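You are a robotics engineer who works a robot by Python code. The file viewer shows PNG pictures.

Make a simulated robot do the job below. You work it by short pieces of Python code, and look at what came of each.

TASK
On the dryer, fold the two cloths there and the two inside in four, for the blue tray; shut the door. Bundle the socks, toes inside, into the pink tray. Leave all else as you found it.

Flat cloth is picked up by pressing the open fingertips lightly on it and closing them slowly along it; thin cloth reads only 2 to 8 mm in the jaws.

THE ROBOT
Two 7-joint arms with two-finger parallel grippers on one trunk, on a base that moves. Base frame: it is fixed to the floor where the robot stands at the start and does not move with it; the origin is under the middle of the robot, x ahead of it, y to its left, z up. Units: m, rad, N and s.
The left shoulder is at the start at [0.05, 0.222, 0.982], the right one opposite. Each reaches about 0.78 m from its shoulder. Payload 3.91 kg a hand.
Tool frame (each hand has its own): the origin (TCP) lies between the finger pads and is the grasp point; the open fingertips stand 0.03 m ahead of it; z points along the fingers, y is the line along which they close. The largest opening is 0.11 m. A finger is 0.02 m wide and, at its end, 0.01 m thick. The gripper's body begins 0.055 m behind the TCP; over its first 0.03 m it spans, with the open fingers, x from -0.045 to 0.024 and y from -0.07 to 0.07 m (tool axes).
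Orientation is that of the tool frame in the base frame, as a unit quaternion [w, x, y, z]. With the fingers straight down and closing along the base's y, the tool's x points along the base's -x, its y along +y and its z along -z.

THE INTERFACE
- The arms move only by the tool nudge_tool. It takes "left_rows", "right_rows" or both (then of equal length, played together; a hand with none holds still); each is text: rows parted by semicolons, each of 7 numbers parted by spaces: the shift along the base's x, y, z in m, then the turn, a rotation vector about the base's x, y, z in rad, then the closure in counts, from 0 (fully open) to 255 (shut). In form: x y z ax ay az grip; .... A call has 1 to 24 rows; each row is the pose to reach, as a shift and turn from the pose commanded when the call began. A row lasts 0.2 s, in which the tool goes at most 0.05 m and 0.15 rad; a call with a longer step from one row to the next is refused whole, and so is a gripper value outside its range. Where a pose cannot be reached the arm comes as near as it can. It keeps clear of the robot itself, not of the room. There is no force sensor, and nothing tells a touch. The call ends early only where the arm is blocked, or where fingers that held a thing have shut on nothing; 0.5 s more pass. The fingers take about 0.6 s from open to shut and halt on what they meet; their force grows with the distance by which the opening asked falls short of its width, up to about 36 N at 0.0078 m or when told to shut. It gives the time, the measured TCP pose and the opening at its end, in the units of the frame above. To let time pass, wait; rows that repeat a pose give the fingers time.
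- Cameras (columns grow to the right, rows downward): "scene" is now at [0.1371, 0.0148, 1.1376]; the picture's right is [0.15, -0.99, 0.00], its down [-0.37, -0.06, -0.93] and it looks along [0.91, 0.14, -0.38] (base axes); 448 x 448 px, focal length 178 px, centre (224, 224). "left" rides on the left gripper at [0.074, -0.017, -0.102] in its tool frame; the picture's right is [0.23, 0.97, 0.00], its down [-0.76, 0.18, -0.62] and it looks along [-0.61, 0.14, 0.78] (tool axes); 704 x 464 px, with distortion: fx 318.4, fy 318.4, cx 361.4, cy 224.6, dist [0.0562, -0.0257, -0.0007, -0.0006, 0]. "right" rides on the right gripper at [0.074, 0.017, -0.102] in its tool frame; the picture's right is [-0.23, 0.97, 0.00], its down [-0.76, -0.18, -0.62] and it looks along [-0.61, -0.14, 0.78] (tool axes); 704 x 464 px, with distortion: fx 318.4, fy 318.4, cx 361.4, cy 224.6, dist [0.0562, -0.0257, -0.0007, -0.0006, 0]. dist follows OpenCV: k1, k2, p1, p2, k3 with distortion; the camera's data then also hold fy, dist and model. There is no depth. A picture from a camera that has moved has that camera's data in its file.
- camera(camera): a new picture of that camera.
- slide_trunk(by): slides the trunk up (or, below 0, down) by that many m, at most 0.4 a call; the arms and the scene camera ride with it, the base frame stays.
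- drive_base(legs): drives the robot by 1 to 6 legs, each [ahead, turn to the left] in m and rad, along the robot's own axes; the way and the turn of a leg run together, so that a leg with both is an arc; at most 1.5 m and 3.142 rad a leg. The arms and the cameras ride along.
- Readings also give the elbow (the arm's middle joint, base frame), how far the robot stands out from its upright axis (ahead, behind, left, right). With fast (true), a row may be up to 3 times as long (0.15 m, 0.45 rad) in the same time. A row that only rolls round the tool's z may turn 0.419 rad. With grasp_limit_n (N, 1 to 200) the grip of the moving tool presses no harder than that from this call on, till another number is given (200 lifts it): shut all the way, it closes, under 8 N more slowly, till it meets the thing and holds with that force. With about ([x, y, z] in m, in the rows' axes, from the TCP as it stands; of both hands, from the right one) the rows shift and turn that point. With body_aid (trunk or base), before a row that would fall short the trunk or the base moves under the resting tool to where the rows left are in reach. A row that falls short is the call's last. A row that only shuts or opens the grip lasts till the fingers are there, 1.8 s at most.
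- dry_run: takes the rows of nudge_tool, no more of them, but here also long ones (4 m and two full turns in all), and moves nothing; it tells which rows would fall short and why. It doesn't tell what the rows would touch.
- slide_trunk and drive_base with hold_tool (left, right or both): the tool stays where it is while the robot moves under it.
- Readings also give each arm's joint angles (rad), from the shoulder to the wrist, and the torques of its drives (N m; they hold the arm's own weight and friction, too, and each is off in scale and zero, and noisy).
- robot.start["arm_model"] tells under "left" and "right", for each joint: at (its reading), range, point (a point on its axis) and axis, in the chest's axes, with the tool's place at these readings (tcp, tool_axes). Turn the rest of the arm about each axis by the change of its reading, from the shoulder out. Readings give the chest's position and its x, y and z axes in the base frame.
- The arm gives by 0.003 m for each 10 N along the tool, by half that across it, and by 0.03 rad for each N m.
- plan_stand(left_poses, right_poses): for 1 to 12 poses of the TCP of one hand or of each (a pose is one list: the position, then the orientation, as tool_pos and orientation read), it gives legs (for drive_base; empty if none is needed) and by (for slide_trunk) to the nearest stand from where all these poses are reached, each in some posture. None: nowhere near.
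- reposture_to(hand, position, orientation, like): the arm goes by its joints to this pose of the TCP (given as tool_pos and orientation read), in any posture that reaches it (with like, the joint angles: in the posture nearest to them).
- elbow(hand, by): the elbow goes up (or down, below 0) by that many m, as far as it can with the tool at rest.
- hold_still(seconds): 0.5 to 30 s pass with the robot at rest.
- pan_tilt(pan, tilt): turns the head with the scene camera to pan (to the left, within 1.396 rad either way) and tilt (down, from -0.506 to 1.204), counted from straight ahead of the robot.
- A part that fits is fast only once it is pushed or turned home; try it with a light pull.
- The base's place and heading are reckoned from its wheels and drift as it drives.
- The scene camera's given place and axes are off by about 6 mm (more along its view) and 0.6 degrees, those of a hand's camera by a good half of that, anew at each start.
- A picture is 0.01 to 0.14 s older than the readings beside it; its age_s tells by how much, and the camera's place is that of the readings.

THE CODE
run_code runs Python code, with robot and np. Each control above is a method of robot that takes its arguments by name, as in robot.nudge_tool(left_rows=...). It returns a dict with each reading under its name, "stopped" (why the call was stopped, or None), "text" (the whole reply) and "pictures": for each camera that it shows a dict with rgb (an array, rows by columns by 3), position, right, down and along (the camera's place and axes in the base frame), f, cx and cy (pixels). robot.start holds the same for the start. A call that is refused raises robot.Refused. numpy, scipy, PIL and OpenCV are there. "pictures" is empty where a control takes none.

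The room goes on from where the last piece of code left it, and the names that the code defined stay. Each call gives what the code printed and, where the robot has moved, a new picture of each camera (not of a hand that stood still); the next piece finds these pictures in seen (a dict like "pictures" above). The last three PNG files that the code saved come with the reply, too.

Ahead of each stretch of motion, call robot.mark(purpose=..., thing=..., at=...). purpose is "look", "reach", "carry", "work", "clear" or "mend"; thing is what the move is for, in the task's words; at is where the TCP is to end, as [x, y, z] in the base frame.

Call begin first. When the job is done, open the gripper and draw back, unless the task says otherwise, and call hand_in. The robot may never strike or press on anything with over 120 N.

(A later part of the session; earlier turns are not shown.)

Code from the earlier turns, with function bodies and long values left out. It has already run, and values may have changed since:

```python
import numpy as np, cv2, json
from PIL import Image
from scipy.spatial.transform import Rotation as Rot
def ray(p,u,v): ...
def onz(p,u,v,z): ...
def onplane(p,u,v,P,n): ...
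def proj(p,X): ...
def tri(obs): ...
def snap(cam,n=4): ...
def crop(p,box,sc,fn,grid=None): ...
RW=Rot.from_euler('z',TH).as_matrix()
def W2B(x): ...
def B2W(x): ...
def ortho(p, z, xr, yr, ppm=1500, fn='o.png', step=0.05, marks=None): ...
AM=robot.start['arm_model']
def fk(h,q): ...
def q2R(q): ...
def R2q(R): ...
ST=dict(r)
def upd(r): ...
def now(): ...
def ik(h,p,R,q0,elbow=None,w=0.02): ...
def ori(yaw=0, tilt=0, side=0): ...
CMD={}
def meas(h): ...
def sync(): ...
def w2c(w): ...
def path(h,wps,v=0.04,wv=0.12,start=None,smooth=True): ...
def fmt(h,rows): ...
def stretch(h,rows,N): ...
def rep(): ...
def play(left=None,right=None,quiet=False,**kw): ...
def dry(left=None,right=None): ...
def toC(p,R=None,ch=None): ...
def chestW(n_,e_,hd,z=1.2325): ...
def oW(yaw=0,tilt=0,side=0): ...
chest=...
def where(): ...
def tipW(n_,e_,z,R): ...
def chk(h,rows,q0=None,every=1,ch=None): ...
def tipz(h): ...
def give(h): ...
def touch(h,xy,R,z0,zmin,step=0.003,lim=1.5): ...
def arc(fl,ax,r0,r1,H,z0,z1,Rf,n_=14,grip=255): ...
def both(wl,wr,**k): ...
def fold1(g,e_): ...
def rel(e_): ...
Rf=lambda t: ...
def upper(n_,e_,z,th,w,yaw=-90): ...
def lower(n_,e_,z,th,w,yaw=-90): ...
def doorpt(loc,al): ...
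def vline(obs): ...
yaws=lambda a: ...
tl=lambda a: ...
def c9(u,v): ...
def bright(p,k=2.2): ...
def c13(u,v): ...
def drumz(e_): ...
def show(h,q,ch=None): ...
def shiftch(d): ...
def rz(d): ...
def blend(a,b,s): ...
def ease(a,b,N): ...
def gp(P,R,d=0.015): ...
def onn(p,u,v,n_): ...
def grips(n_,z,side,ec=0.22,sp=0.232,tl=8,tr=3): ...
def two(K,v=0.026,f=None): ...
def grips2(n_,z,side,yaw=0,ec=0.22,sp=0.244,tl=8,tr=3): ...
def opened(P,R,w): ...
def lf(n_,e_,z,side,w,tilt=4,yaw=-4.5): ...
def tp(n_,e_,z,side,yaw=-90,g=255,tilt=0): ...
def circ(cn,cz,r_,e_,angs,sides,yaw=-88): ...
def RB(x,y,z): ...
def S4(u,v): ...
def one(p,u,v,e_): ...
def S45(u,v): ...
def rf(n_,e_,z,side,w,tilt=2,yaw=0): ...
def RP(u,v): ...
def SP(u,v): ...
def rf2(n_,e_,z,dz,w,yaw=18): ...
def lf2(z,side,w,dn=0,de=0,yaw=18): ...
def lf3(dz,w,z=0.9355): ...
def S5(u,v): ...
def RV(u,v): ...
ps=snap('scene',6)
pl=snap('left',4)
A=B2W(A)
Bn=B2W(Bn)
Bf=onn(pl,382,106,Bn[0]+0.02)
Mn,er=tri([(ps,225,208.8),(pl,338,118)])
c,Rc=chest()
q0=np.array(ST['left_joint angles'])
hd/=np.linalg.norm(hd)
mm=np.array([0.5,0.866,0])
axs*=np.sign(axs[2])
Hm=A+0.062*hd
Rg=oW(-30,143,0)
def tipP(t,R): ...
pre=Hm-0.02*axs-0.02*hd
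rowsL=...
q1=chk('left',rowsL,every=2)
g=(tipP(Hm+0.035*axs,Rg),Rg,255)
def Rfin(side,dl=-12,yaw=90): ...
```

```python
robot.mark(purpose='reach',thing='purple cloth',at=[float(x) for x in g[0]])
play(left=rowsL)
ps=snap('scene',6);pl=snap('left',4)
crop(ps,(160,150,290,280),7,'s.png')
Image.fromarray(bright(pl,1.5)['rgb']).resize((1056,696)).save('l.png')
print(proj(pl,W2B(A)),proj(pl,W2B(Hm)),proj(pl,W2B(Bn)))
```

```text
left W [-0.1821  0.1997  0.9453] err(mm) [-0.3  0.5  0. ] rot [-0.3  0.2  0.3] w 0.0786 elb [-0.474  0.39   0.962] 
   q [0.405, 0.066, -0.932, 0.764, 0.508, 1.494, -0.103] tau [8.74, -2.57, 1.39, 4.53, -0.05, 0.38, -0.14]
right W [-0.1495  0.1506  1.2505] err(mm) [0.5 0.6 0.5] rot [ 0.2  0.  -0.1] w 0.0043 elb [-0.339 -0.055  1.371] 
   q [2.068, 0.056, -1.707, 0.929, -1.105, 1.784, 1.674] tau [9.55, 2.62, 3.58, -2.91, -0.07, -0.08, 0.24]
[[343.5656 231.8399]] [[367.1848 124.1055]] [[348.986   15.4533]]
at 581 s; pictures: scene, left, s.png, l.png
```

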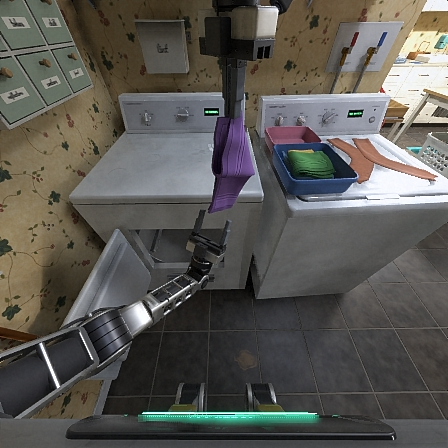

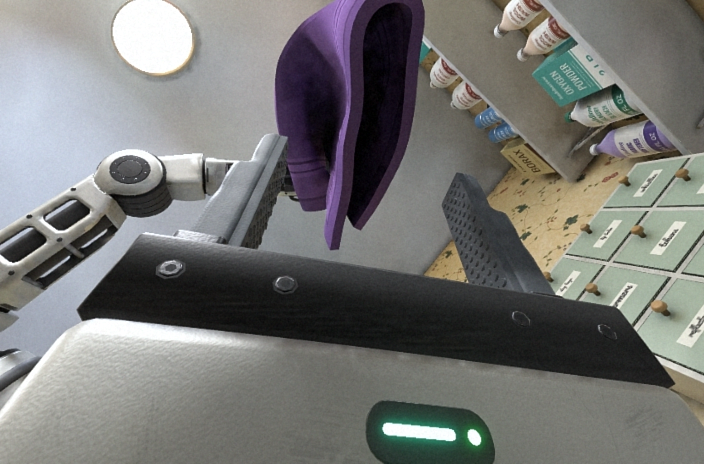

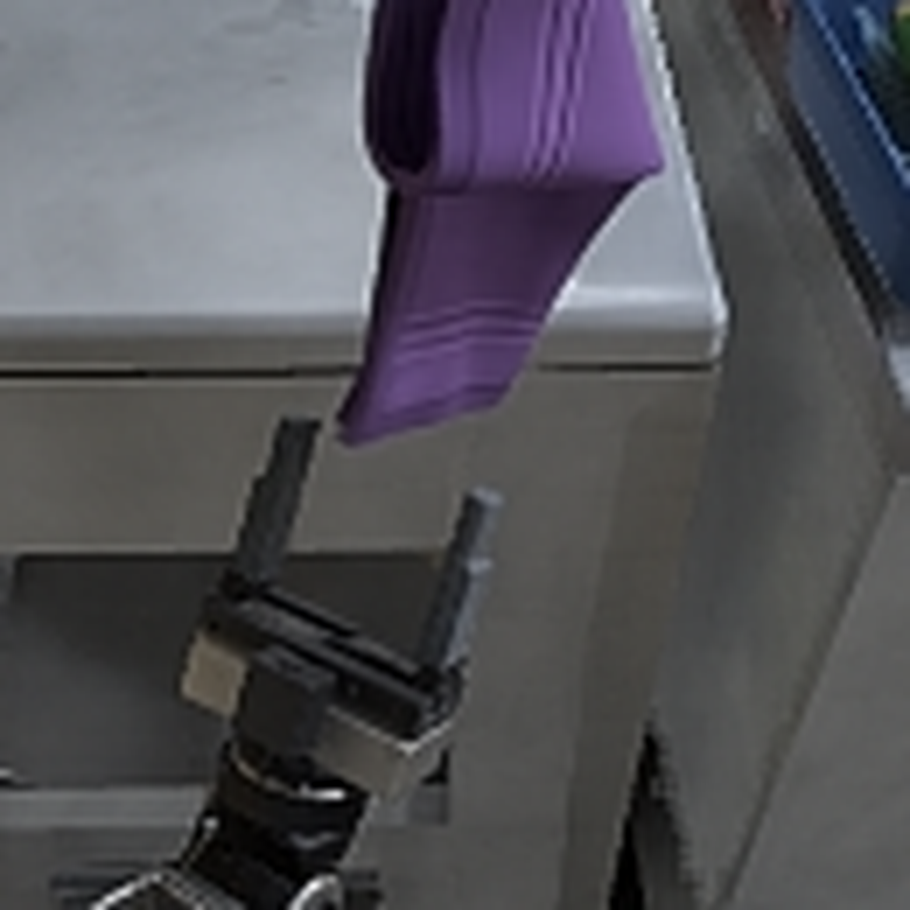

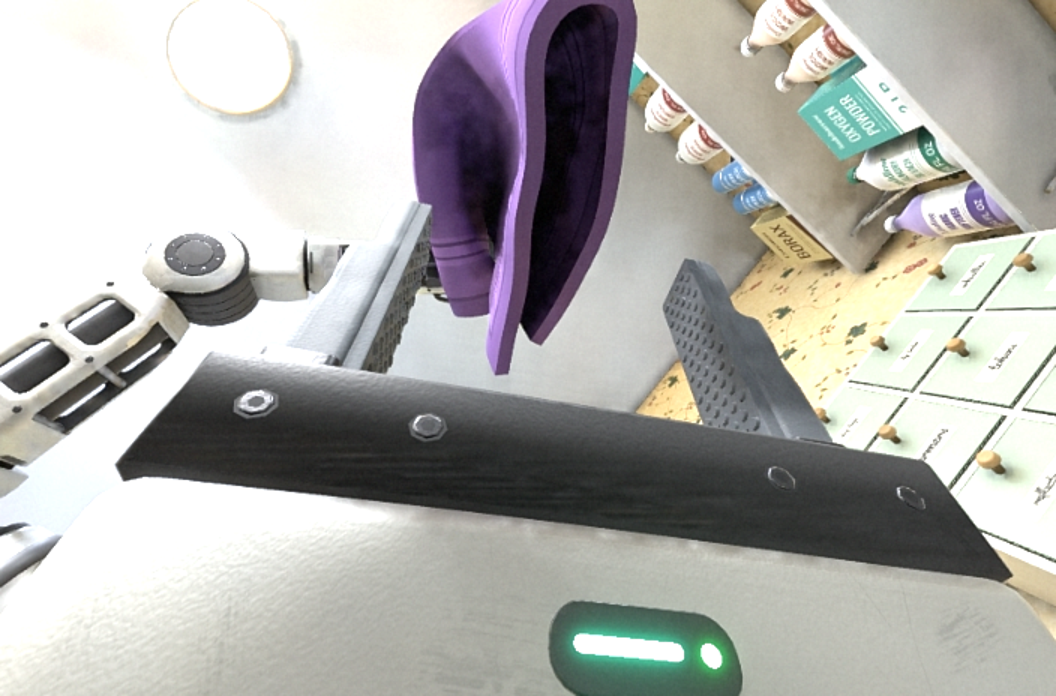

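```python
A2,er=tri([(ps,209.8,213.6),(pl,333,248)]);A2=B2W(A2);print(A2,er)
A3,er=tri([(ps,208.6,211.5),(pl,358,229)]);A3=B2W(A3);print(A3,er)
M2,er=tri([(ps,225,208.8),(pl,351,95)]);print(B2W(M2),er)
for s in (0,0.03,0.06,0.09,0.11): print(s,proj(pl,W2B(A+s*hd)))
```

```text
[-0.2024  0.204   1.0094] [0.003194053768731886, 0.0031940537687319883]
[-0.1847  0.2078  1.    ] [0.002254407635151979, 0.0022544076351518707]
[-0.1414  0.1618  0.9695] [0.001407984051171946, 0.0014079840511718703]
0 [[343.5656 231.8399]]
0.03 [[354.0706 184.0688]]
0.06 [[366.2952 128.183 ]]
0.09 [[380.8391  61.3701]]
0.11 [[392.2193   8.9554]]
at 581 s; pictures: none, as the robot has not moved
```

```python
Hm=A+0.060*hd
Pg=tipP(Hm+0.036*axs,Rg)
robot.mark(purpose='reach',thing='purple cloth',at=[float(x) for x in Pg])
rows=path('left',[(tipP(Hm+0.005*axs-0.004*hd,Rg),Rg,w2c(0.08)),(Pg,Rg,w2c(0.07)),(Pg,Rg,255,0.03,6),(Pg,Rg,255,0.03,1)],v=0.018)
play(left=rows)
ps=snap('scene',6);pl=snap('left',4)
crop(ps,(160,100,300,260),6,'s.png')
```

```text
left W [-0.1462  0.1792  0.9884] err(mm) [ 1.1  0.1 -0.1] rot [-0.3  0.3  0.3] w 0.0054 elb [-0.454  0.383  0.972] 
   q [0.478, 0.04, -0.902, 0.822, 0.518, 1.36, -0.117] tau [10.78, -3.83, 1.47, 4.51, -0.25, 0.55, -0.14]
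right W [-0.1494  0.1504  1.2503] err(mm) [0.6 0.4 0.3] rot [ 0.2  0.  -0.1] w 0.0043 elb [-0.339 -0.055  1.371] 
   q [2.068, 0.056, -1.707, 0.929, -1.105, 1.784, 1.674] tau [9.74, 2.24, 3.68, -2.89, -0.06, -0.06, 0.23]
at 587 s; pictures: scene, left, s.png
```

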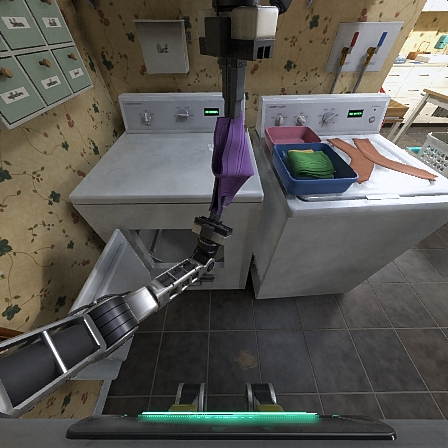

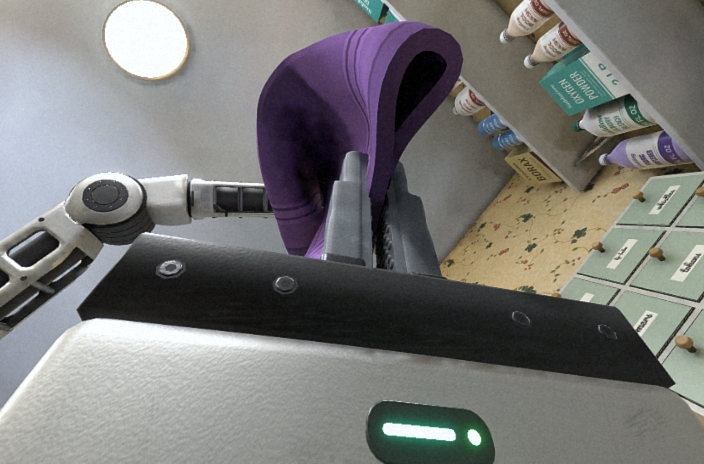

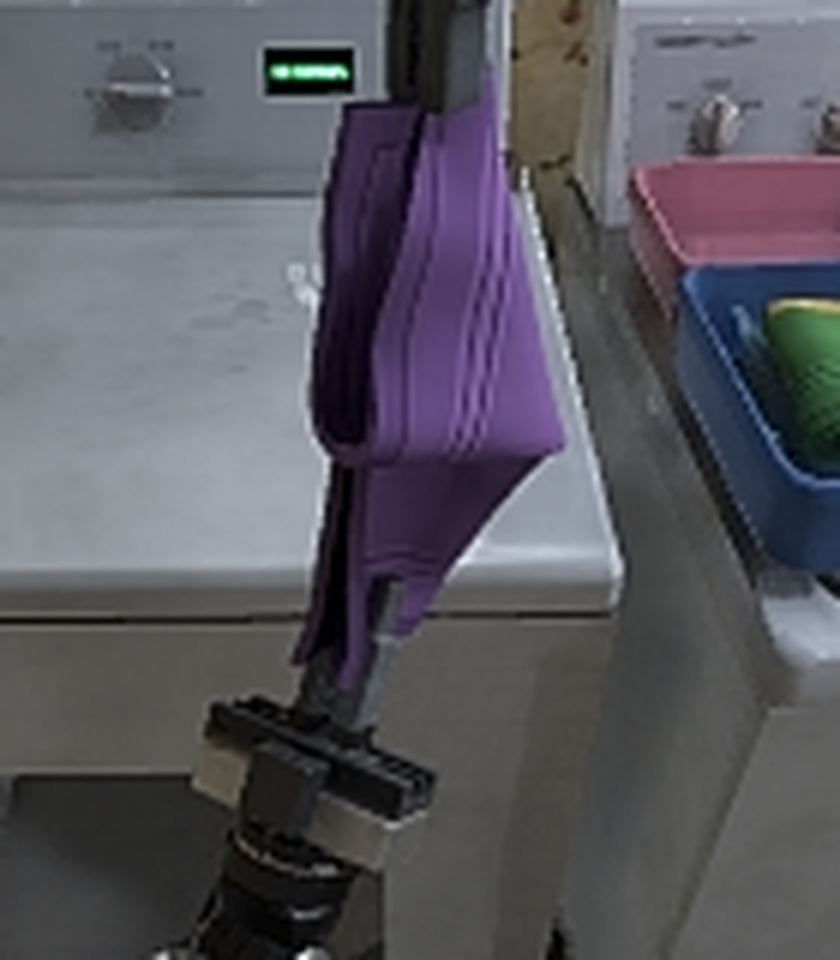

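```python
def Rfin(side,dl=12,yaw=90): return oW(yaw,0,side)@Rot.from_euler('y',dl,degrees=True).as_matrix()
RF=Rfin(-18)
def Rs(s): return blend((np.zeros(3),Rg,0),(np.zeros(3),RF,0),s)[1]
tips=[([-0.165,0.185,1.05],0.15),([-0.195,0.20,1.09],0.35),([-0.19,0.24,1.12],0.55),([-0.16,0.26,1.13],0.8),([-0.13,0.25,1.12],1.0)]
wl=[(tipP(t,Rs(s)),Rs(s),255) for t,s in tips]
rowsL=path('left',wl,v=0.035,wv=0.11)
print(len(rowsL));qq=chk('left',rowsL,every=2)
r=dry(left=rowsL)
```

```text
26
0 [-0.158  0.182  0.999] [ 0.39  0.09 -0.88  1.05  0.58  1.22 -0.17] err 0.0000 0.000 elb [-0.48  0.4   0.96]
2 [-0.178  0.186  1.021] [ 0.22  0.12 -0.8   1.39  0.71  0.99 -0.29] err 0.0000 0.000 elb [-0.52  0.41  0.94]
4 [-0.195  0.191  1.042] [ 0.06  0.07 -0.71  1.65  0.86  0.78 -0.46] err 0.0000 0.000 elb [-0.57  0.39  0.93]
6 [-0.21   0.194  1.062] [-0.12 -0.08 -0.61  1.87  1.03  0.56 -0.69] err 0.0000 0.000 elb [-0.62  0.35  0.94]
8 [-0.224  0.198  1.083] [-0.35 -0.39 -0.51  2.05  1.23  0.29 -1.06] err 0.0000 0.000 elb [-0.68  0.26  0.97]
10 [-0.222  0.214  1.101] [-0.28 -0.39 -0.58  2.19  1.95  0.55 -1.72] err 0.0000 0.000 elb [-0.66  0.26  0.97]
12 [-0.22   0.229  1.118] [-0.13 -0.39 -0.61  2.29  2.19  0.94 -1.89] err 0.0000 0.000 elb [-0.62  0.26  0.96]
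14 [-0.213  0.24   1.131] [ 0.08 -0.39 -0.57  2.32  2.32  1.33 -1.91] err 0.0000 0.000 elb [-0.56  0.26  0.96]
16 [-0.202  0.247  1.138] [ 0.29 -0.39 -0.49  2.28  2.44  1.63 -1.87] err 0.0000 0.000 elb [-0.51  0.26  0.98]
18 [-0.191  0.253  1.145] [ 0.49 -0.39 -0.37  2.21  2.57  1.88 -1.82] err 0.0000 0.000 elb [-0.46  0.27  1.  ]
20 [-0.18   0.26   1.152] [ 0.61 -0.39 -0.25  2.12  2.67  2.   -1.77] err 0.0056 0.040 elb [-0.43  0.27  1.02]
21 [-0.172  0.259  1.151] [ 0.64 -0.39 -0.2   2.06  2.73  2.   -1.72] err 0.0123 0.085 elb [-0.42  0.27  1.02]
22 [-0.164  0.258  1.15 ] [ 0.68 -0.39 -0.15  1.99  2.79  2.   -1.67] err 0.0188 0.127 elb [-0.41  0.27  1.03]
23 [-0.156  0.258  1.15 ] [ 0.72 -0.39 -0.09  1.91  2.85  2.   -1.62] err 0.0254 0.163 elb [-0.41  0.27  1.04]
24 [-0.147  0.257  1.149] [ 0.77 -0.39 -0.06  1.82  2.85  2.   -1.57] err 0.0313 0.203 elb [-0.4   0.27  1.05]
25 [-0.139  0.256  1.148] [ 0.83 -0.39 -0.01  1.71  2.85  2.   -1.53] err 0.0383 0.243 elb [-0.39  0.27  1.06]
left hand would fall short: row 19, 20, 21, 22, 23, 24 (row 19: the arm would meet the robot's body; short by 0.006 m and 0.07 rad; another posture of the arm reaches the last pose; with body_aid the robot looks for a place from which the rows are in reach)
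at 587 s; pictures: scene
```

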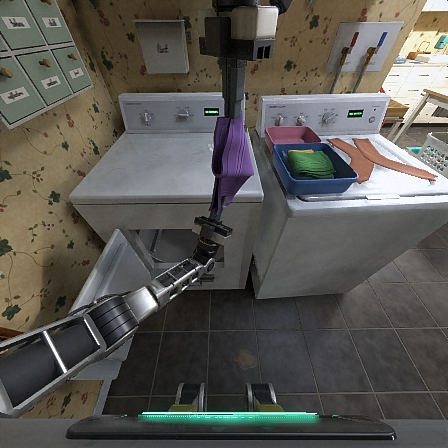

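```python
c,Rc=chest()
PF=tipP([-0.13,0.24,1.10],RF)
for guess in ([1.0,0.6,-1.0,1.5,1.0,-1.5,-2.0],[0.6,0.9,-1.0,1.9,1.0,-1.5,-2.0]):
    qf,ep,e2,pts=ik('left',*toC(PF,RF,(c,Rc)),np.array(guess),w=0.01);print(qf.round(2),ep,e2,B2W(c+Rc@pts[3]).round(2))
def ydir(R): return (R[:,1]@RW).round(2)
wl=[]
def RR(yaw,tilt,roll): return oW(yaw,tilt,0)@Rot.from_euler('z',roll,degrees=True).as_matrix()
print(ydir(RR(-40,90,-80)),ydir(RR(-40,90,80)))
K=[([-0.16,0.19,1.04],-33,128,-15),([-0.175,0.21,1.07],-40,105,-40),([-0.17,0.23,1.09],-45,78,-70),([-0.155,0.24,1.10],-42,50,-100)]
wl=[(tipP(t,RR(a,b,c_)),RR(a,b,c_),255) for t,a,b,c_ in K]+[(PF,RF,255)]
rowsL=path('left',wl,v=0.035,wv=0.12)
print(len(rowsL));qq=chk('left',rowsL,every=2)
for w in wl: print((w[1][:,2]@RW).round(2),ydir(w[1]))
r=dry(left=rowsL)
```

```text
[ 2.46  0.25 -2.56  1.96  1.52 -0.42 -2.99] 0.025305511828978514 0.2845434207603811 [-0.41  0.45  1.45]
[ 2.46  0.25 -2.56  1.96  1.52 -0.42 -2.99] 0.025306072234636268 0.2845421753371792 [-0.41  0.45  1.45]
[ 0.11  0.13 -0.98] [0.11 0.13 0.98]
29
0 [-0.155  0.185  0.997] [ 0.41  0.14 -0.91  1.05  0.55  1.2  -0.1 ] err 0.0000 0.000 elb [-0.47  0.41  0.96]
2 [-0.172  0.197  1.013] [ 0.32  0.3  -0.91  1.38  0.65  0.95 -0.06] err 0.0000 0.000 elb [-0.5   0.46  0.96]
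4 [-0.183  0.207  1.028] [ 0.27  0.43 -0.88  1.62  0.77  0.72 -0.01] err 0.0000 0.000 elb [-0.52  0.5   0.97]
6 [-0.189  0.216  1.042] [ 0.22  0.51 -0.82  1.81  0.92  0.5   0.02] err 0.0000 0.000 elb [-0.53  0.52  0.97]
8 [-0.194  0.224  1.055] [ 0.17  0.57 -0.71  1.96  1.09  0.25  0.05] err 0.0000 0.000 elb [-0.54  0.54  0.98]
10 [-0.196  0.232  1.068] [ 0.03  0.41 -0.41  2.08  1.04 -0.19  0.19] err 0.0000 0.000 elb [-0.58  0.5   0.96]
12 [-0.194  0.24   1.079] [ 0.02  0.28 -0.25  2.18  0.86 -0.59  0.5 ] err 0.0000 0.000 elb [-0.58  0.46  0.94]
14 [-0.192  0.247  1.091] [ 0.12  0.26 -0.18  2.22  0.83 -0.89  0.77] err 0.0000 0.000 elb [-0.55  0.46  0.95]
16 [-0.188  0.251  1.1  ] [ 0.23  0.24 -0.16  2.23  0.77 -1.14  1.03] err 0.0000 0.000 elb [-0.52  0.45  0.95]
18 [-0.183  0.253  1.106] [ 0.34  0.2  -0.17  2.23  0.68 -1.37  1.26] err 0.0000 0.000 elb [-0.48  0.44  0.96]
20 [-0.177  0.254  1.113] [ 0.47  0.16 -0.19  2.19  0.64 -1.59  1.46] err 0.0000 0.000 elb [-0.45  0.43  0.98]
22 [-0.172  0.255  1.119] [ 0.59  0.12 -0.19  2.11  0.63 -1.78  1.63] err 0.0000 0.000 elb [-0.42  0.42  1.  ]
24 [-0.161  0.252  1.122] [ 0.72  0.06 -0.24  2.    0.53 -1.95  1.8 ] err 0.0000 0.000 elb [-0.39  0.4   1.02]
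26 [-0.15   0.249  1.125] [ 0.89  0.16 -0.4   1.85  0.65 -2.    2.11] err 0.0000 0.000 elb [-0.36  0.43  1.06]
28 [-0.139  0.246  1.128] [ 1.08  0.24 -0.6   1.66  0.85 -2.    2.39] err 0.0000 0.000 elb [-0.34  0.45  1.11]
[ 0.66 -0.43  0.62] [ 0.66  0.72 -0.2 ]
[ 0.74 -0.62  0.26] [ 0.62  0.48 -0.62]
[ 0.69 -0.69 -0.21] [ 0.1   0.38 -0.92]
[ 0.57 -0.51 -0.64] [-0.59  0.29 -0.75]
[ 0.3  -0.21 -0.93] [-0.95  0.   -0.31]
every row is in reach
at 587 s; pictures: scene
```

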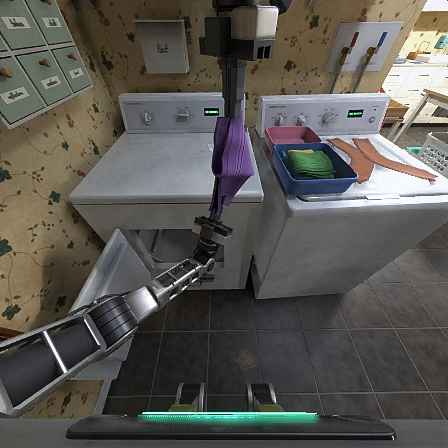

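```python
c,Rc=chest();ch2=(c+RW@np.array([0.29,0,0]),Rc)
def lp(n_,e_,z,side,g=255,yaw=90):
    R=Rfin(-side,12,yaw);return (tipW(n_,e_,z,R),R,g)
test=[lp(0.16,0.24,1.04,22),lp(0.12,0.24,1.0,30),lp(0.08,0.24,0.965,40),lp(0.04,0.24,0.94,44),lp(0.0,0.24,0.96,44)]
chk('left',test,q0=qq,ch=ch2)
P0,R0r=CMD['right']
rowsR=[(P0,R0r,255)]*7+[(P0,R0r,200),(P0+[0,0,0.004],R0r,140),(P0+[0,0,0.012],R0r,110)]
st=rowsR[-1]
rowsR+=path('right',[(W2B([-0.15,0.12,1.285]),oW(-212,0,0),110),(W2B([-0.16,0.0,1.26]),oW(-160,0,10),110),(W2B([-0.16,-0.13,1.17]),oW(-90,0,20),110)],v=0.035,wv=0.13,start=st)
print(len(rowsL),len(rowsR))
chk('right',rowsR[10:],every=4)
```

```text
0 [0.149 0.246 1.067] [ 0.92  0.3  -0.65  1.76  0.75 -1.84  2.38] err 0.0000 0.000 elb [-0.07  0.46  1.07]
1 [0.105 0.246 1.025] [ 0.71  0.4  -0.71  2.03  0.59 -1.72  2.45] err 0.0000 0.000 elb [-0.12  0.49  1.03]
2 [0.061 0.246 0.987] [ 0.5   0.51 -0.83  2.24  0.3  -1.55  2.53] err 0.0000 0.000 elb [-0.17  0.52  1.  ]
3 [0.02  0.246 0.961] [ 0.34  0.57 -0.92  2.35  0.08 -1.47  2.61] err 0.0000 0.000 elb [-0.21  0.53  0.99]
4 [-0.02   0.246  0.981] [ 0.3   0.57 -0.96  2.5   0.01 -1.6   2.63] err 0.0000 0.000 elb [-0.22  0.53  0.99]
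29 30
0 [-0.15   0.135  1.273] [ 2.1   0.08 -1.69  0.9  -1.11  1.84  1.53] err 0.0000 0.000 elb [-0.34 -0.06  1.38]
4 [-0.154  0.075  1.276] [ 2.1   0.23 -1.67  1.05 -1.17  1.89  1.06] err 0.0000 0.000 elb [-0.35 -0.11  1.38]
8 [-0.159  0.015  1.263] [ 2.1   0.4  -1.68  1.25 -1.27  1.9   0.6 ] err 0.0000 0.000 elb [-0.36 -0.16  1.37]
12 [-0.16  -0.039  1.233] [ 2.07  0.63 -1.68  1.5  -1.41  1.8   0.13] err 0.0000 0.000 elb [-0.38 -0.22  1.35]
16 [-0.16  -0.091  1.197] [ 2.01  0.87 -1.68  1.7  -1.53  1.63 -0.39] err 0.0000 0.000 elb [-0.41 -0.27  1.32]
19 [-0.16 -0.13  1.17] [ 1.95  1.04 -1.68  1.77 -1.57  1.49 -0.85] err 0.0000 0.000 elb [-0.45 -0.31  1.29]
at 587 s; pictures: none, as the robot has not moved
```

```python
robot.mark(purpose='work',thing='purple cloth',at=[float(x) for x in PF])
rowsL2=rowsL+[rowsL[-1]]
play(left=rowsL2,right=rowsR)
robot.hold_still(seconds=0.5)
ps=snap('scene',6);pl=snap('left',4)
crop(ps,(120,80,320,300),4.5,'s.png')
```

```text
left W [-0.1377  0.2468  1.1277] err(mm) [ 1.4  0.6 -0.2] rot [-0.2 -0.1 -0.2] w 0.0054 elb [-0.336  0.441  1.106] 
   q [1.07, 0.225, -0.574, 1.66, 0.829, -2.004, 2.37] tau [13.78, -1.23, 3.99, 2.39, -0.24, 0.23, -0.06]
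right W [-0.1593 -0.1289  1.1705] err(mm) [0.7 1.1 0.5] rot [-0.1  0.2 -0. ] w 0.0624 elb [-0.45  -0.304  1.303] 
   q [2.028, 1.03, -1.775, 1.766, -1.538, 1.452, -0.845] tau [7.5, -2.83, 5.09, -1.95, -0.14, -0.22, 0.17]
at 595 s; pictures: scene, right, left, s.png
```

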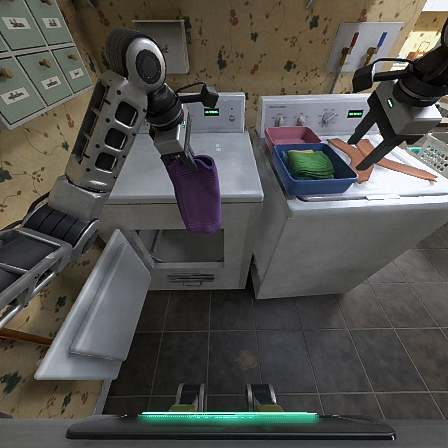

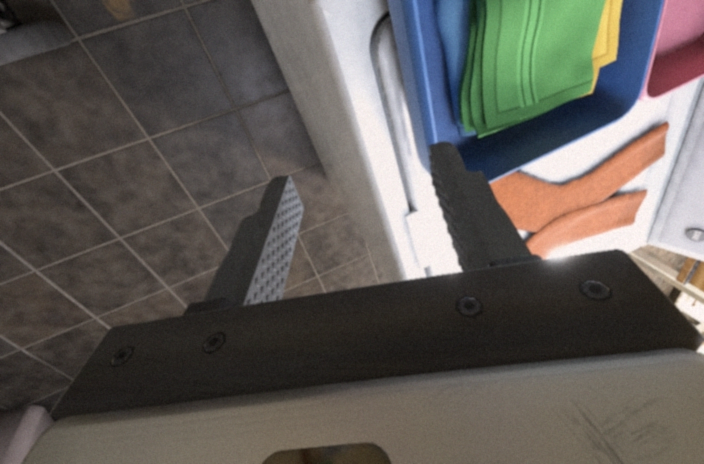

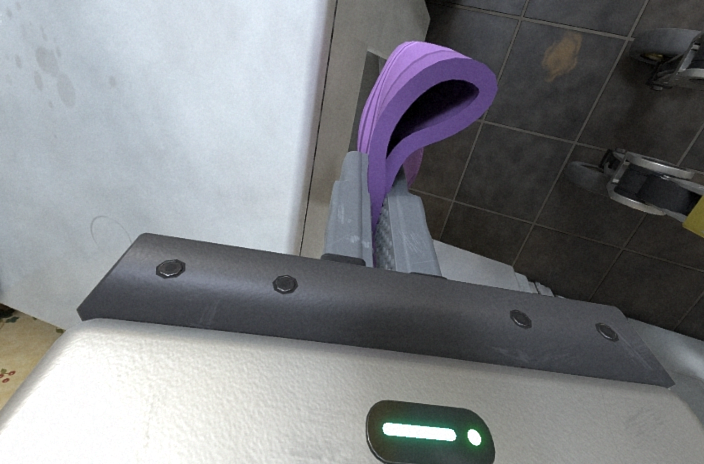

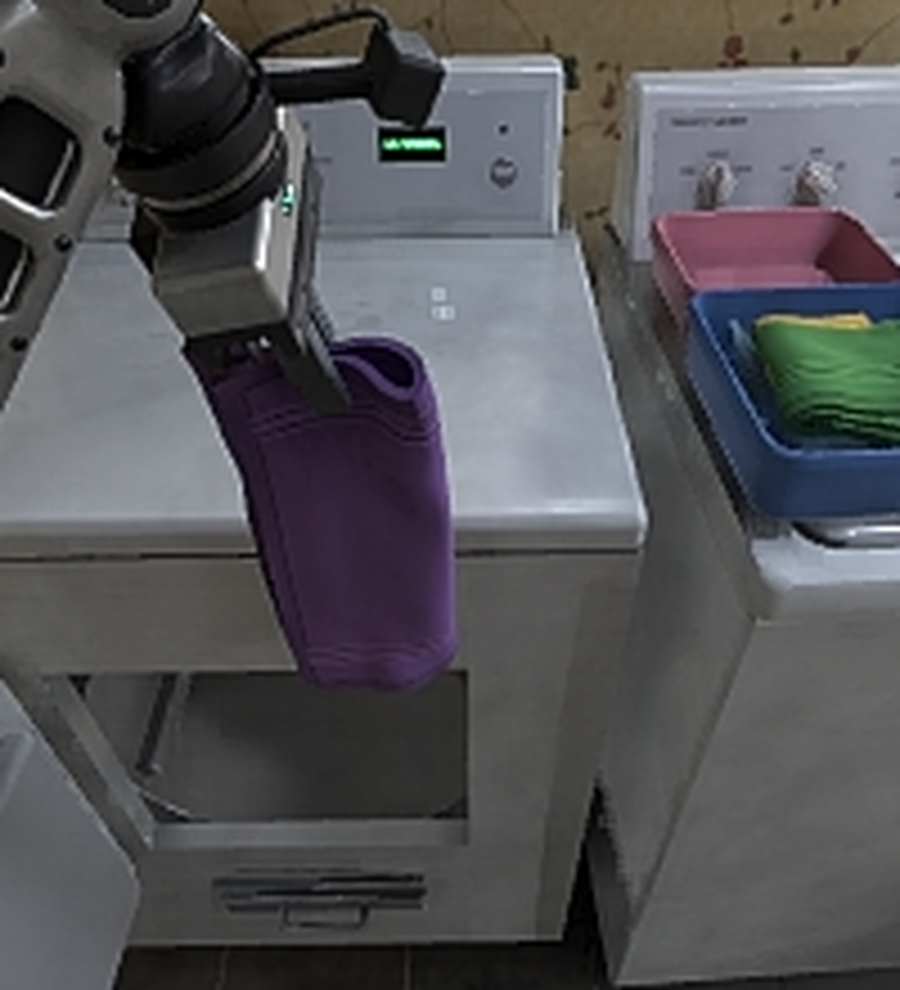

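```python
t=lp(-0.115,0.24,1.045,22)
robot.mark(purpose='work',thing='purple cloth',at=[float(x) for x in t[0]+RW@np.array([0.25,0,0])])
play(left=path('left',[t],v=0.025),quiet=True)
r=upd(robot.drive_base(legs=[[0.25,0.0]]));print(r['stopped']);sync();rep();where()
ps=snap('scene',6);pl=snap('left',4);pr=snap('right',4)
crop(ps,(100,130,300,330),4.5,'s.png')
ortho(ps,0.925,(-0.08,0.28),(0.08,0.40),2400,'o.png',0.02);
```

```text
None
left W [0.1221 0.2446 1.0722] err(mm) [0. 0. 0.] rot [0. 0. 0.] w 0.0054 elb [-0.105  0.471  1.092] 
   q [1.012, 0.339, -0.737, 1.679, 0.836, -1.77, 2.396] tau [13.25, -0.27, 4.48, 3.13, -0.2, 0.27, -0.07]
right W [ 0.0877 -0.1309  1.1701] err(mm) [0. 0. 0.] rot [0. 0. 0.] w 0.0624 elb [-0.203 -0.304  1.303] 
   q [2.03, 1.03, -1.775, 1.765, -1.536, 1.456, -0.843] tau [7.27, -2.14, 5.05, -1.57, -0.19, -0.35, 0.12]
base [-0.4039  0.1619  0.    ] 0.016109552601148828 chest z 1.2307
at 599 s; pictures: scene, right, left, s.png, o.png
```

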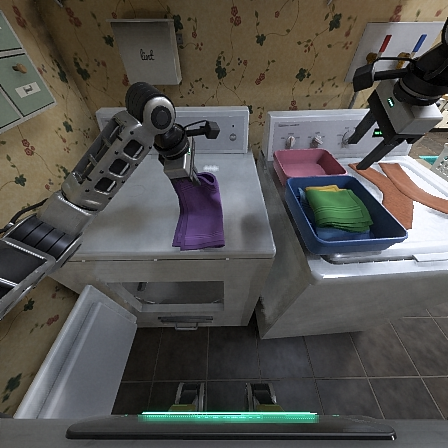

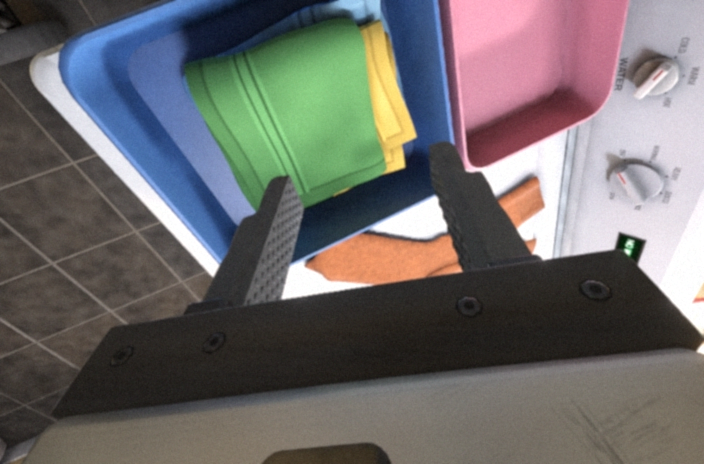

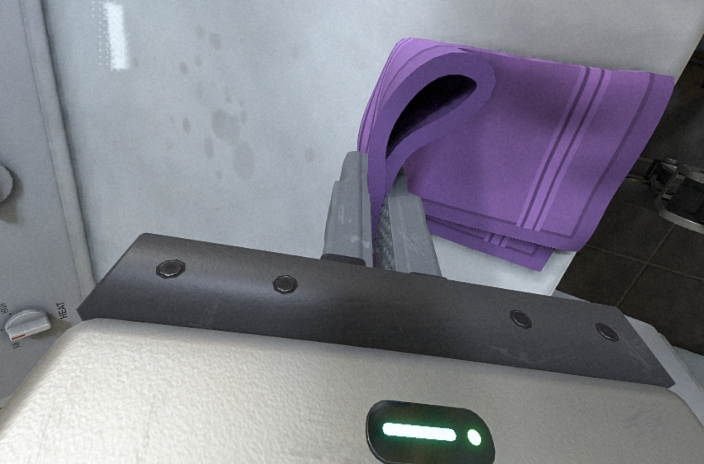

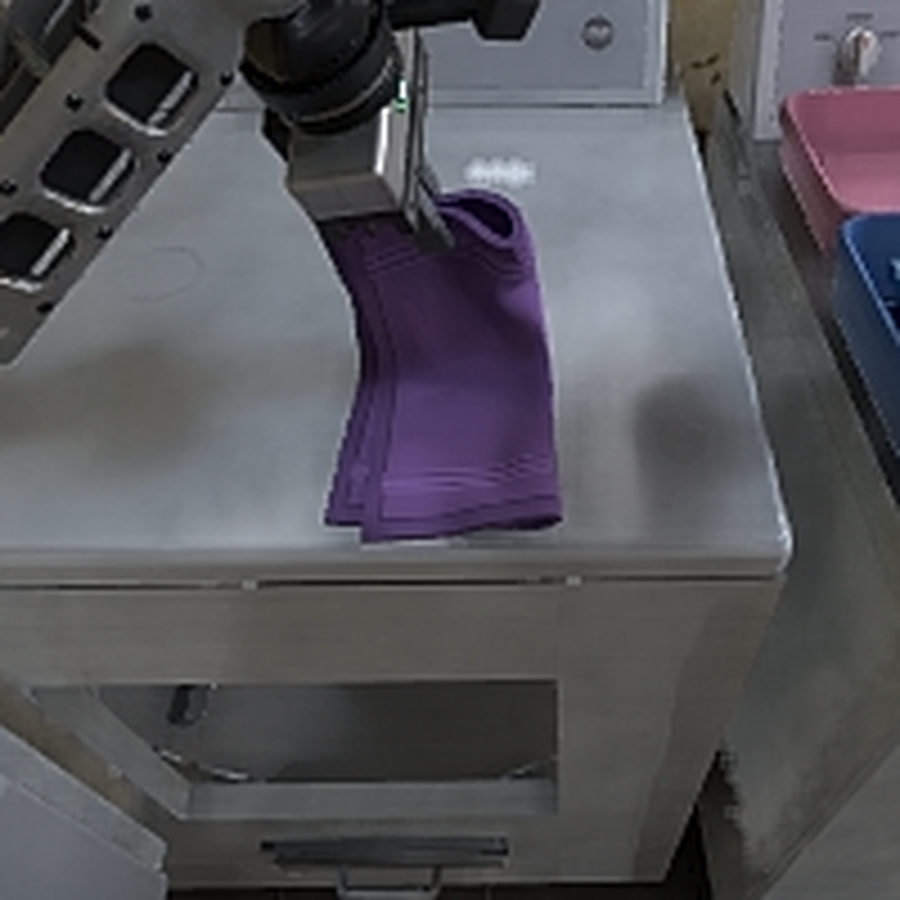

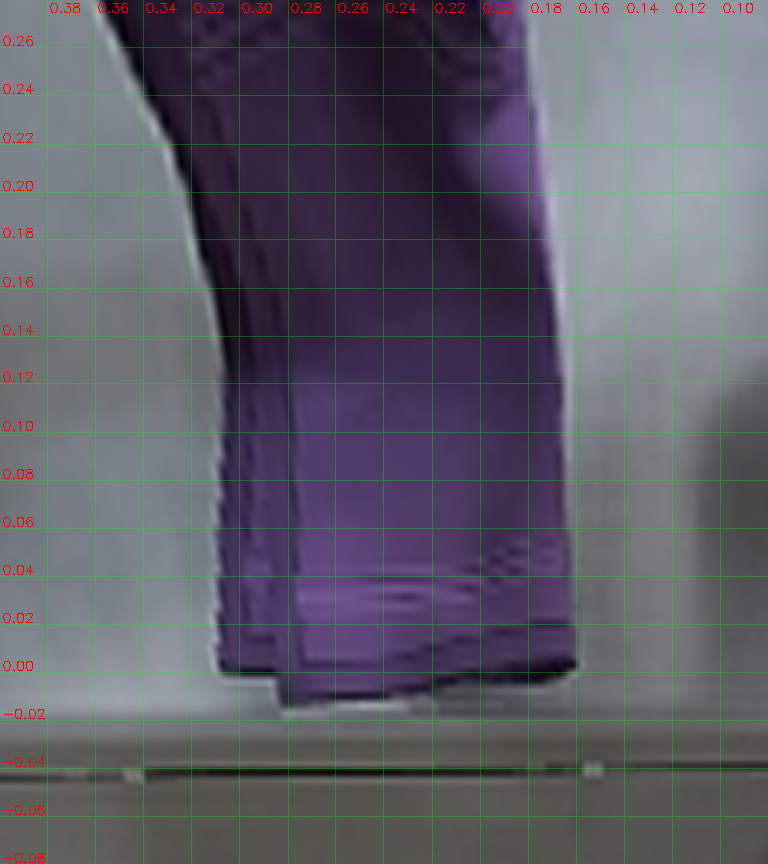

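```python
K=[lp(0.115,0.236,1.025,26),lp(0.085,0.234,0.995,33),lp(0.058,0.232,0.968,40),lp(0.04,0.231,0.952,44)]
robot.mark(purpose='work',thing='purple cloth',at=[float(x) for x in K[-1][0]])
rows=path('left',K,v=0.018)
chk('left',rows,every=3)
play(left=rows)
ps=snap('scene',6);pl=snap('left',4)
crop(ps,(140,170,270,280),7,'s.png')
ortho(pl,0.935,(-0.06,0.2),(0.11,0.37),3000,'o.png',0.02);
```

```text
0 [0.112 0.243 1.062] [ 0.96  0.36 -0.75  1.76  0.8  -1.74  2.42] err 0.0000 0.000 elb [-0.11  0.48  1.08]
3 [0.08  0.241 1.03 ] [ 0.81  0.44 -0.8   1.97  0.65 -1.65  2.5 ] err 0.0000 0.000 elb [-0.14  0.5   1.05]
6 [0.049 0.239 1.   ] [ 0.67  0.51 -0.88  2.13  0.44 -1.55  2.57] err 0.0000 0.000 elb [-0.18  0.52  1.03]
9 [0.02  0.237 0.973] [ 0.54  0.56 -0.97  2.23  0.2  -1.45  2.64] err 0.0000 0.000 elb [-0.21  0.53  1.01]
left W [0.019  0.2368 0.9736] err(mm) [-0.6 -0.4  0.5] rot [-0.1  0.1 -0.1] w 0.0054 elb [-0.212  0.53   1.012] 
   q [0.532, 0.562, -0.965, 2.227, 0.204, -1.447, 2.642] tau [8.96, -0.13, 4.15, 4.23, -0.7, 0.35, -0.15]
right W [ 0.0879 -0.131   1.1703] err(mm) [ 0.2 -0.1  0.2] rot [0. 0. 0.] w 0.0624 elb [-0.202 -0.305  1.303] 
   q [2.03, 1.03, -1.775, 1.765, -1.536, 1.456, -0.845] tau [7.11, -2.44, 5.18, -1.35, -0.23, -0.36, 0.15]
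at 601 s; pictures: scene, left, s.png, o.png
```

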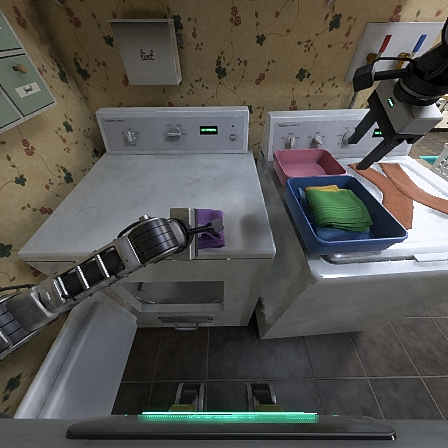

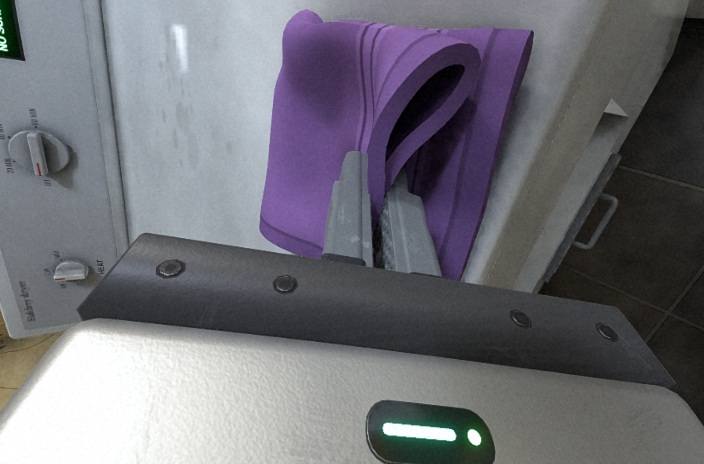

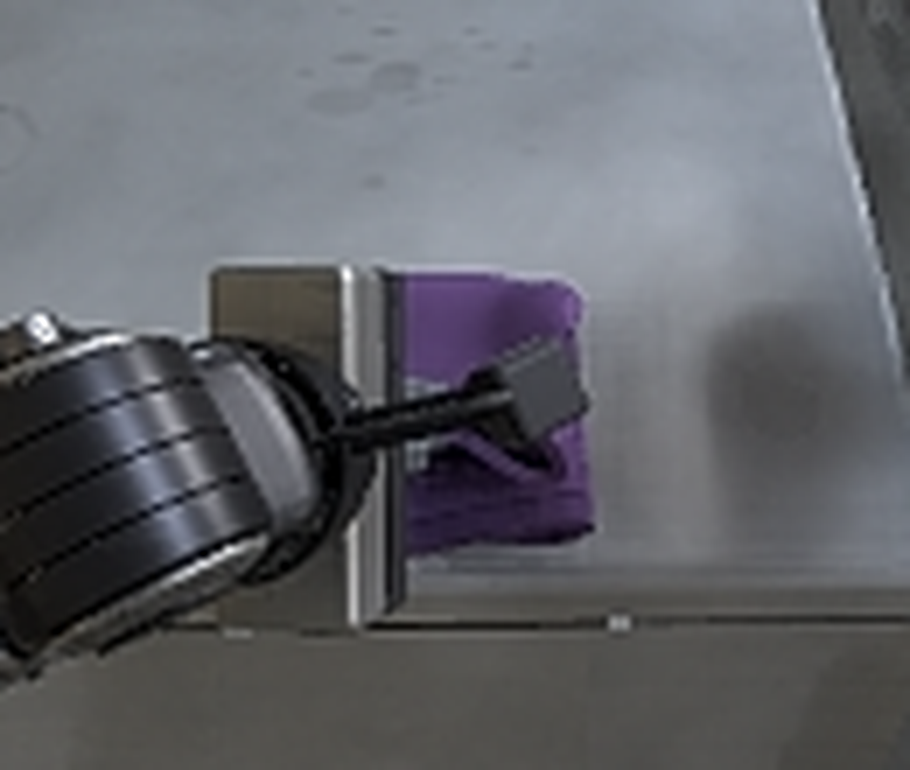

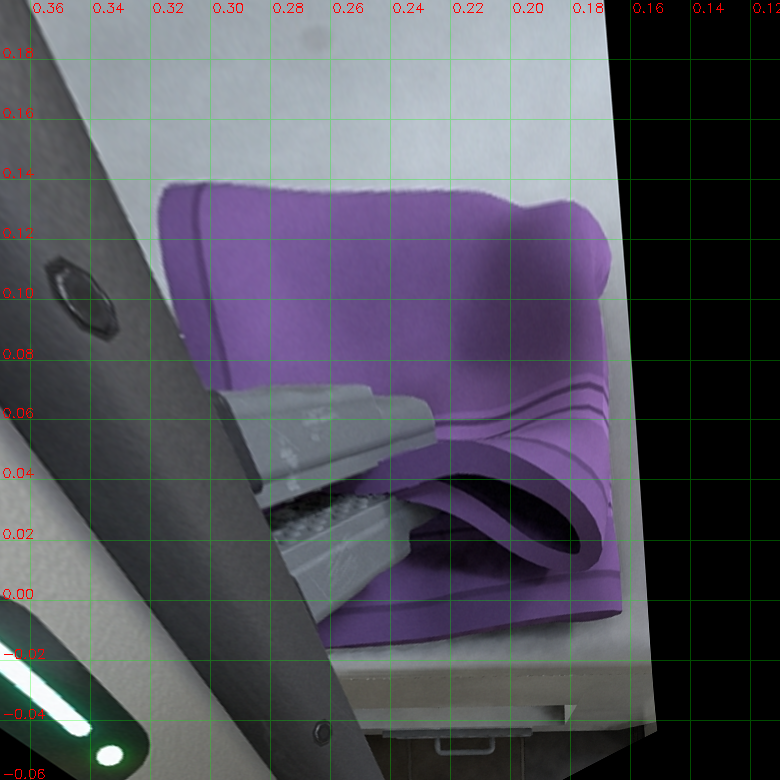

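```python
a=lp(0.032,0.230,0.944,45)
robot.mark(purpose='work',thing='purple cloth',at=[float(x) for x in a[0]])
play(left=path('left',[a],v=0.008),quiet=True)
P,R,_=a
Po=P-R[:,1]*(0.02-0.005)/2
g_=w2c(0.02)
out1=Po+RW@np.array([-0.025,0,0.004]);out2=Po+RW@np.array([-0.055,0.0,0.022])
park=(W2B([0.06,0.40,1.07]),oW(20,30,0),g_)
robot.mark(purpose='clear',thing='purple cloth',at=[float(x) for x in park[0]])
rows=path('left',[(Po,R,g_,0.03,2),(Po,R,g_,0.03,1),(out1,R,g_,0.009),(out2,R,g_,0.014),(out2+RW@np.array([0.01,0.05,0.05]),blend((P,R,0),park,0.3)[1],g_,0.03),park],v=0.035,wv=0.14)
chk('left',rows,every=3)
r=dry(left=rows)
if 'every row' in r['text']:
    play(left=rows)
    ps=snap('scene',6)
    crop(ps,(140,170,270,280),7,'s.png')
    ortho(ps,0.935,(-0.06,0.2),(0.11,0.37),3000,'o.png',0.02);
```

```text
0 [0.014 0.236 0.967] [ 0.5   0.57 -0.98  2.24  0.15 -1.43  2.65] err 0.0000 0.000 elb [-0.22  0.53  1.01]
3 [0.008 0.236 0.971] [ 0.5   0.57 -0.98  2.26  0.15 -1.45  2.66] err 0.0000 0.000 elb [-0.22  0.53  1.01]
6 [-0.018  0.236  0.98 ] [ 0.47  0.58 -1.    2.36  0.11 -1.53  2.68] err 0.0000 0.000 elb [-0.23  0.53  1.01]
9 [-0.035  0.253  1.009] [ 0.55  0.62 -0.97  2.47  0.25 -1.67  2.58] err 0.0000 0.000 elb [-0.21  0.54  1.02]
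12 [-0.016  0.302  1.046] [ 0.76  0.74 -0.86  2.44  0.66 -1.77  2.22] err 0.0000 0.000 elb [-0.19  0.57  1.07]
15 [0.022 0.351 1.058] [ 0.92  0.83 -0.87  2.27  0.83 -1.79  1.77] err 0.0000 0.000 elb [-0.18  0.59  1.11]
18 [0.06 0.4  1.07] [ 1.06  0.87 -0.95  2.1   0.86 -1.81  1.3 ] err 0.0000 0.000 elb [-0.17  0.6   1.14]
every row is in reach
left W [0.0593 0.4    1.0708] err(mm) [-0.7  0.   0.8] rot [ 0.3  0.2 -0.2] w 0.0203 elb [-0.169  0.6    1.138] 
   q [1.044, 0.862, -0.923, 2.103, 0.853, -1.824, 1.279] tau [10.01, 2.53, 5.1, 1.1, -0.66, 0.11, -0.16]
right W [ 0.0879 -0.131   1.1702] err(mm) [ 0.2 -0.1  0.1] rot [ 0.  -0.  -0.2] w 0.0624 elb [-0.202 -0.305  1.303] 
   q [2.03, 1.03, -1.775, 1.765, -1.538, 1.456, -0.843] tau [7.27, -2.6, 5.06, -1.54, -0.2, -0.34, 0.14]
at 607 s; pictures: scene, left, s.png, o.png
```

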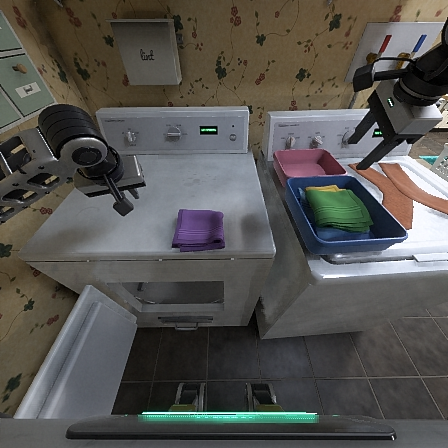

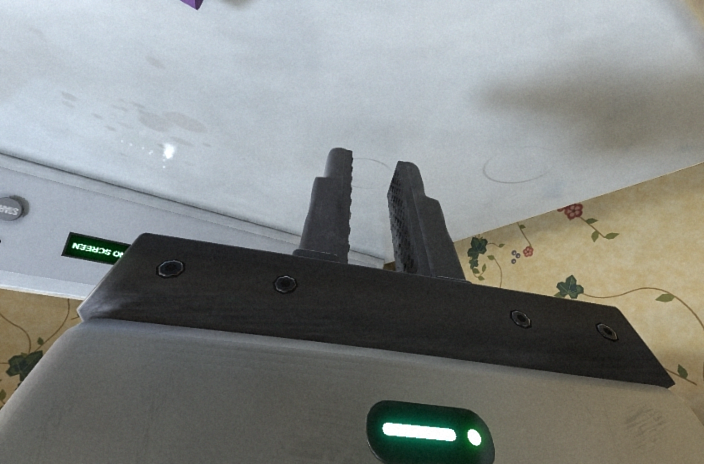

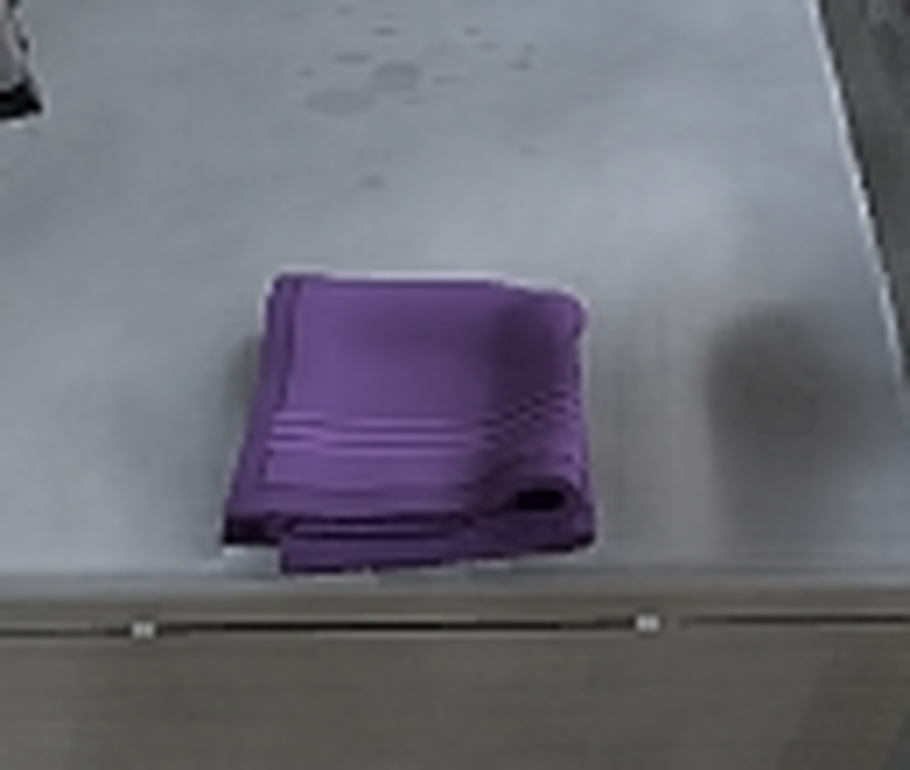

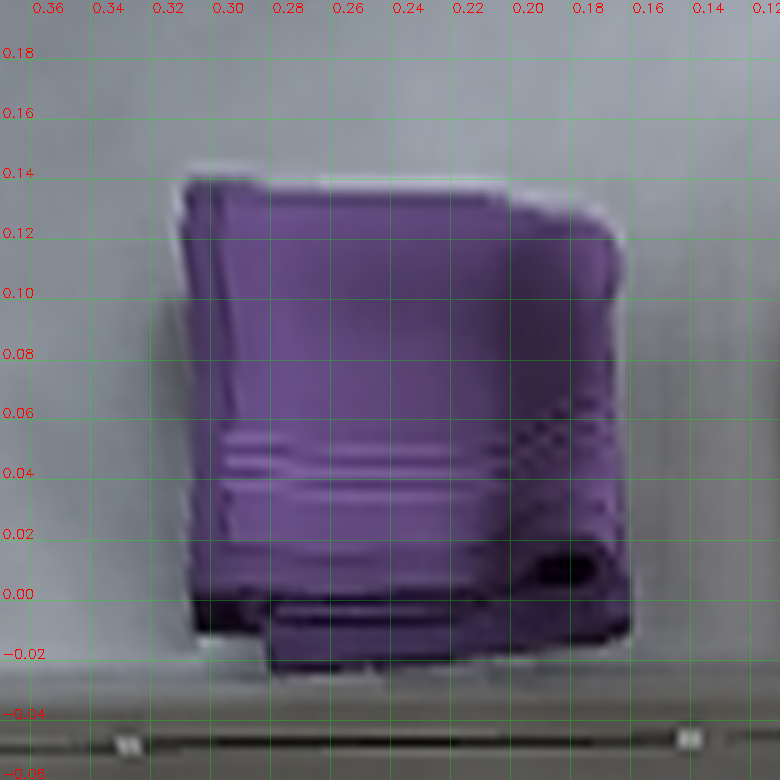

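```python
e_=0.247
K=[(W2B([0.02,0.06,1.12]),oW(-90,0,26),60),upper(0.05,e_-0.01,1.02,30,0.11),(*upper(0.056,e_,0.95,31,0.11),0.025),(*upper(0.056,e_,0.9325,31,0.11),0.008)]
rows=path('right',K,v=0.04)
slide=path('right',[upper(0.025,e_,0.9322,40,0.105),upper(-0.009,e_,0.931,50,0.09)],v=0.012,wv=0.06,start=rows[-1])
chk('right',rows+slide,every=3)
r=dry(right=rows+slide)
```

```text
0 [ 0.076 -0.099  1.162] [ 2.02  1.   -1.78  1.86 -1.56  1.43 -0.72] err 0.0000 0.000 elb [-0.2 -0.3  1.3]
3 [ 0.043 -0.004  1.137] [ 1.99  0.82 -1.78  2.06 -1.67  1.39 -0.33] err 0.0000 0.000 elb [-0.16 -0.26  1.32]
6 [0.015 0.089 1.103] [ 1.93  0.53 -1.79  2.11 -1.79  1.39  0.04] err 0.0000 0.000 elb [-0.1  -0.19  1.32]
9 [-0.002  0.178  1.052] [ 1.82  0.19 -1.83  1.98 -1.93  1.4   0.28] err 0.0000 0.000 elb [-0.07 -0.1   1.3 ]
12 [-0.011  0.24   0.995] [ 1.69 -0.05 -1.91  1.8  -2.05  1.38  0.39] err 0.0000 0.000 elb [-0.06 -0.03  1.26]
15 [-0.007  0.247  0.942] [ 1.59 -0.11 -2.01  1.7  -2.16  1.32  0.43] err 0.0000 0.000 elb [-0.06 -0.01  1.23]
18 [-0.016  0.247  0.927] [ 1.56 -0.14 -2.06  1.72 -2.24  1.34  0.52] err 0.0000 0.000 elb [-0.06 -0.    1.22]
21 [-0.043  0.247  0.92 ] [ 1.53 -0.23 -2.14  1.8  -2.4   1.49  0.72] err 0.0000 0.000 elb [-0.07  0.02  1.21]
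23 [-0.061  0.247  0.916] [ 1.49 -0.3  -2.21  1.82 -2.49  1.61  0.83] err 0.0000 0.000 elb [-0.08  0.04  1.2 ]
every row is in reach
at 607 s; pictures: scene
```

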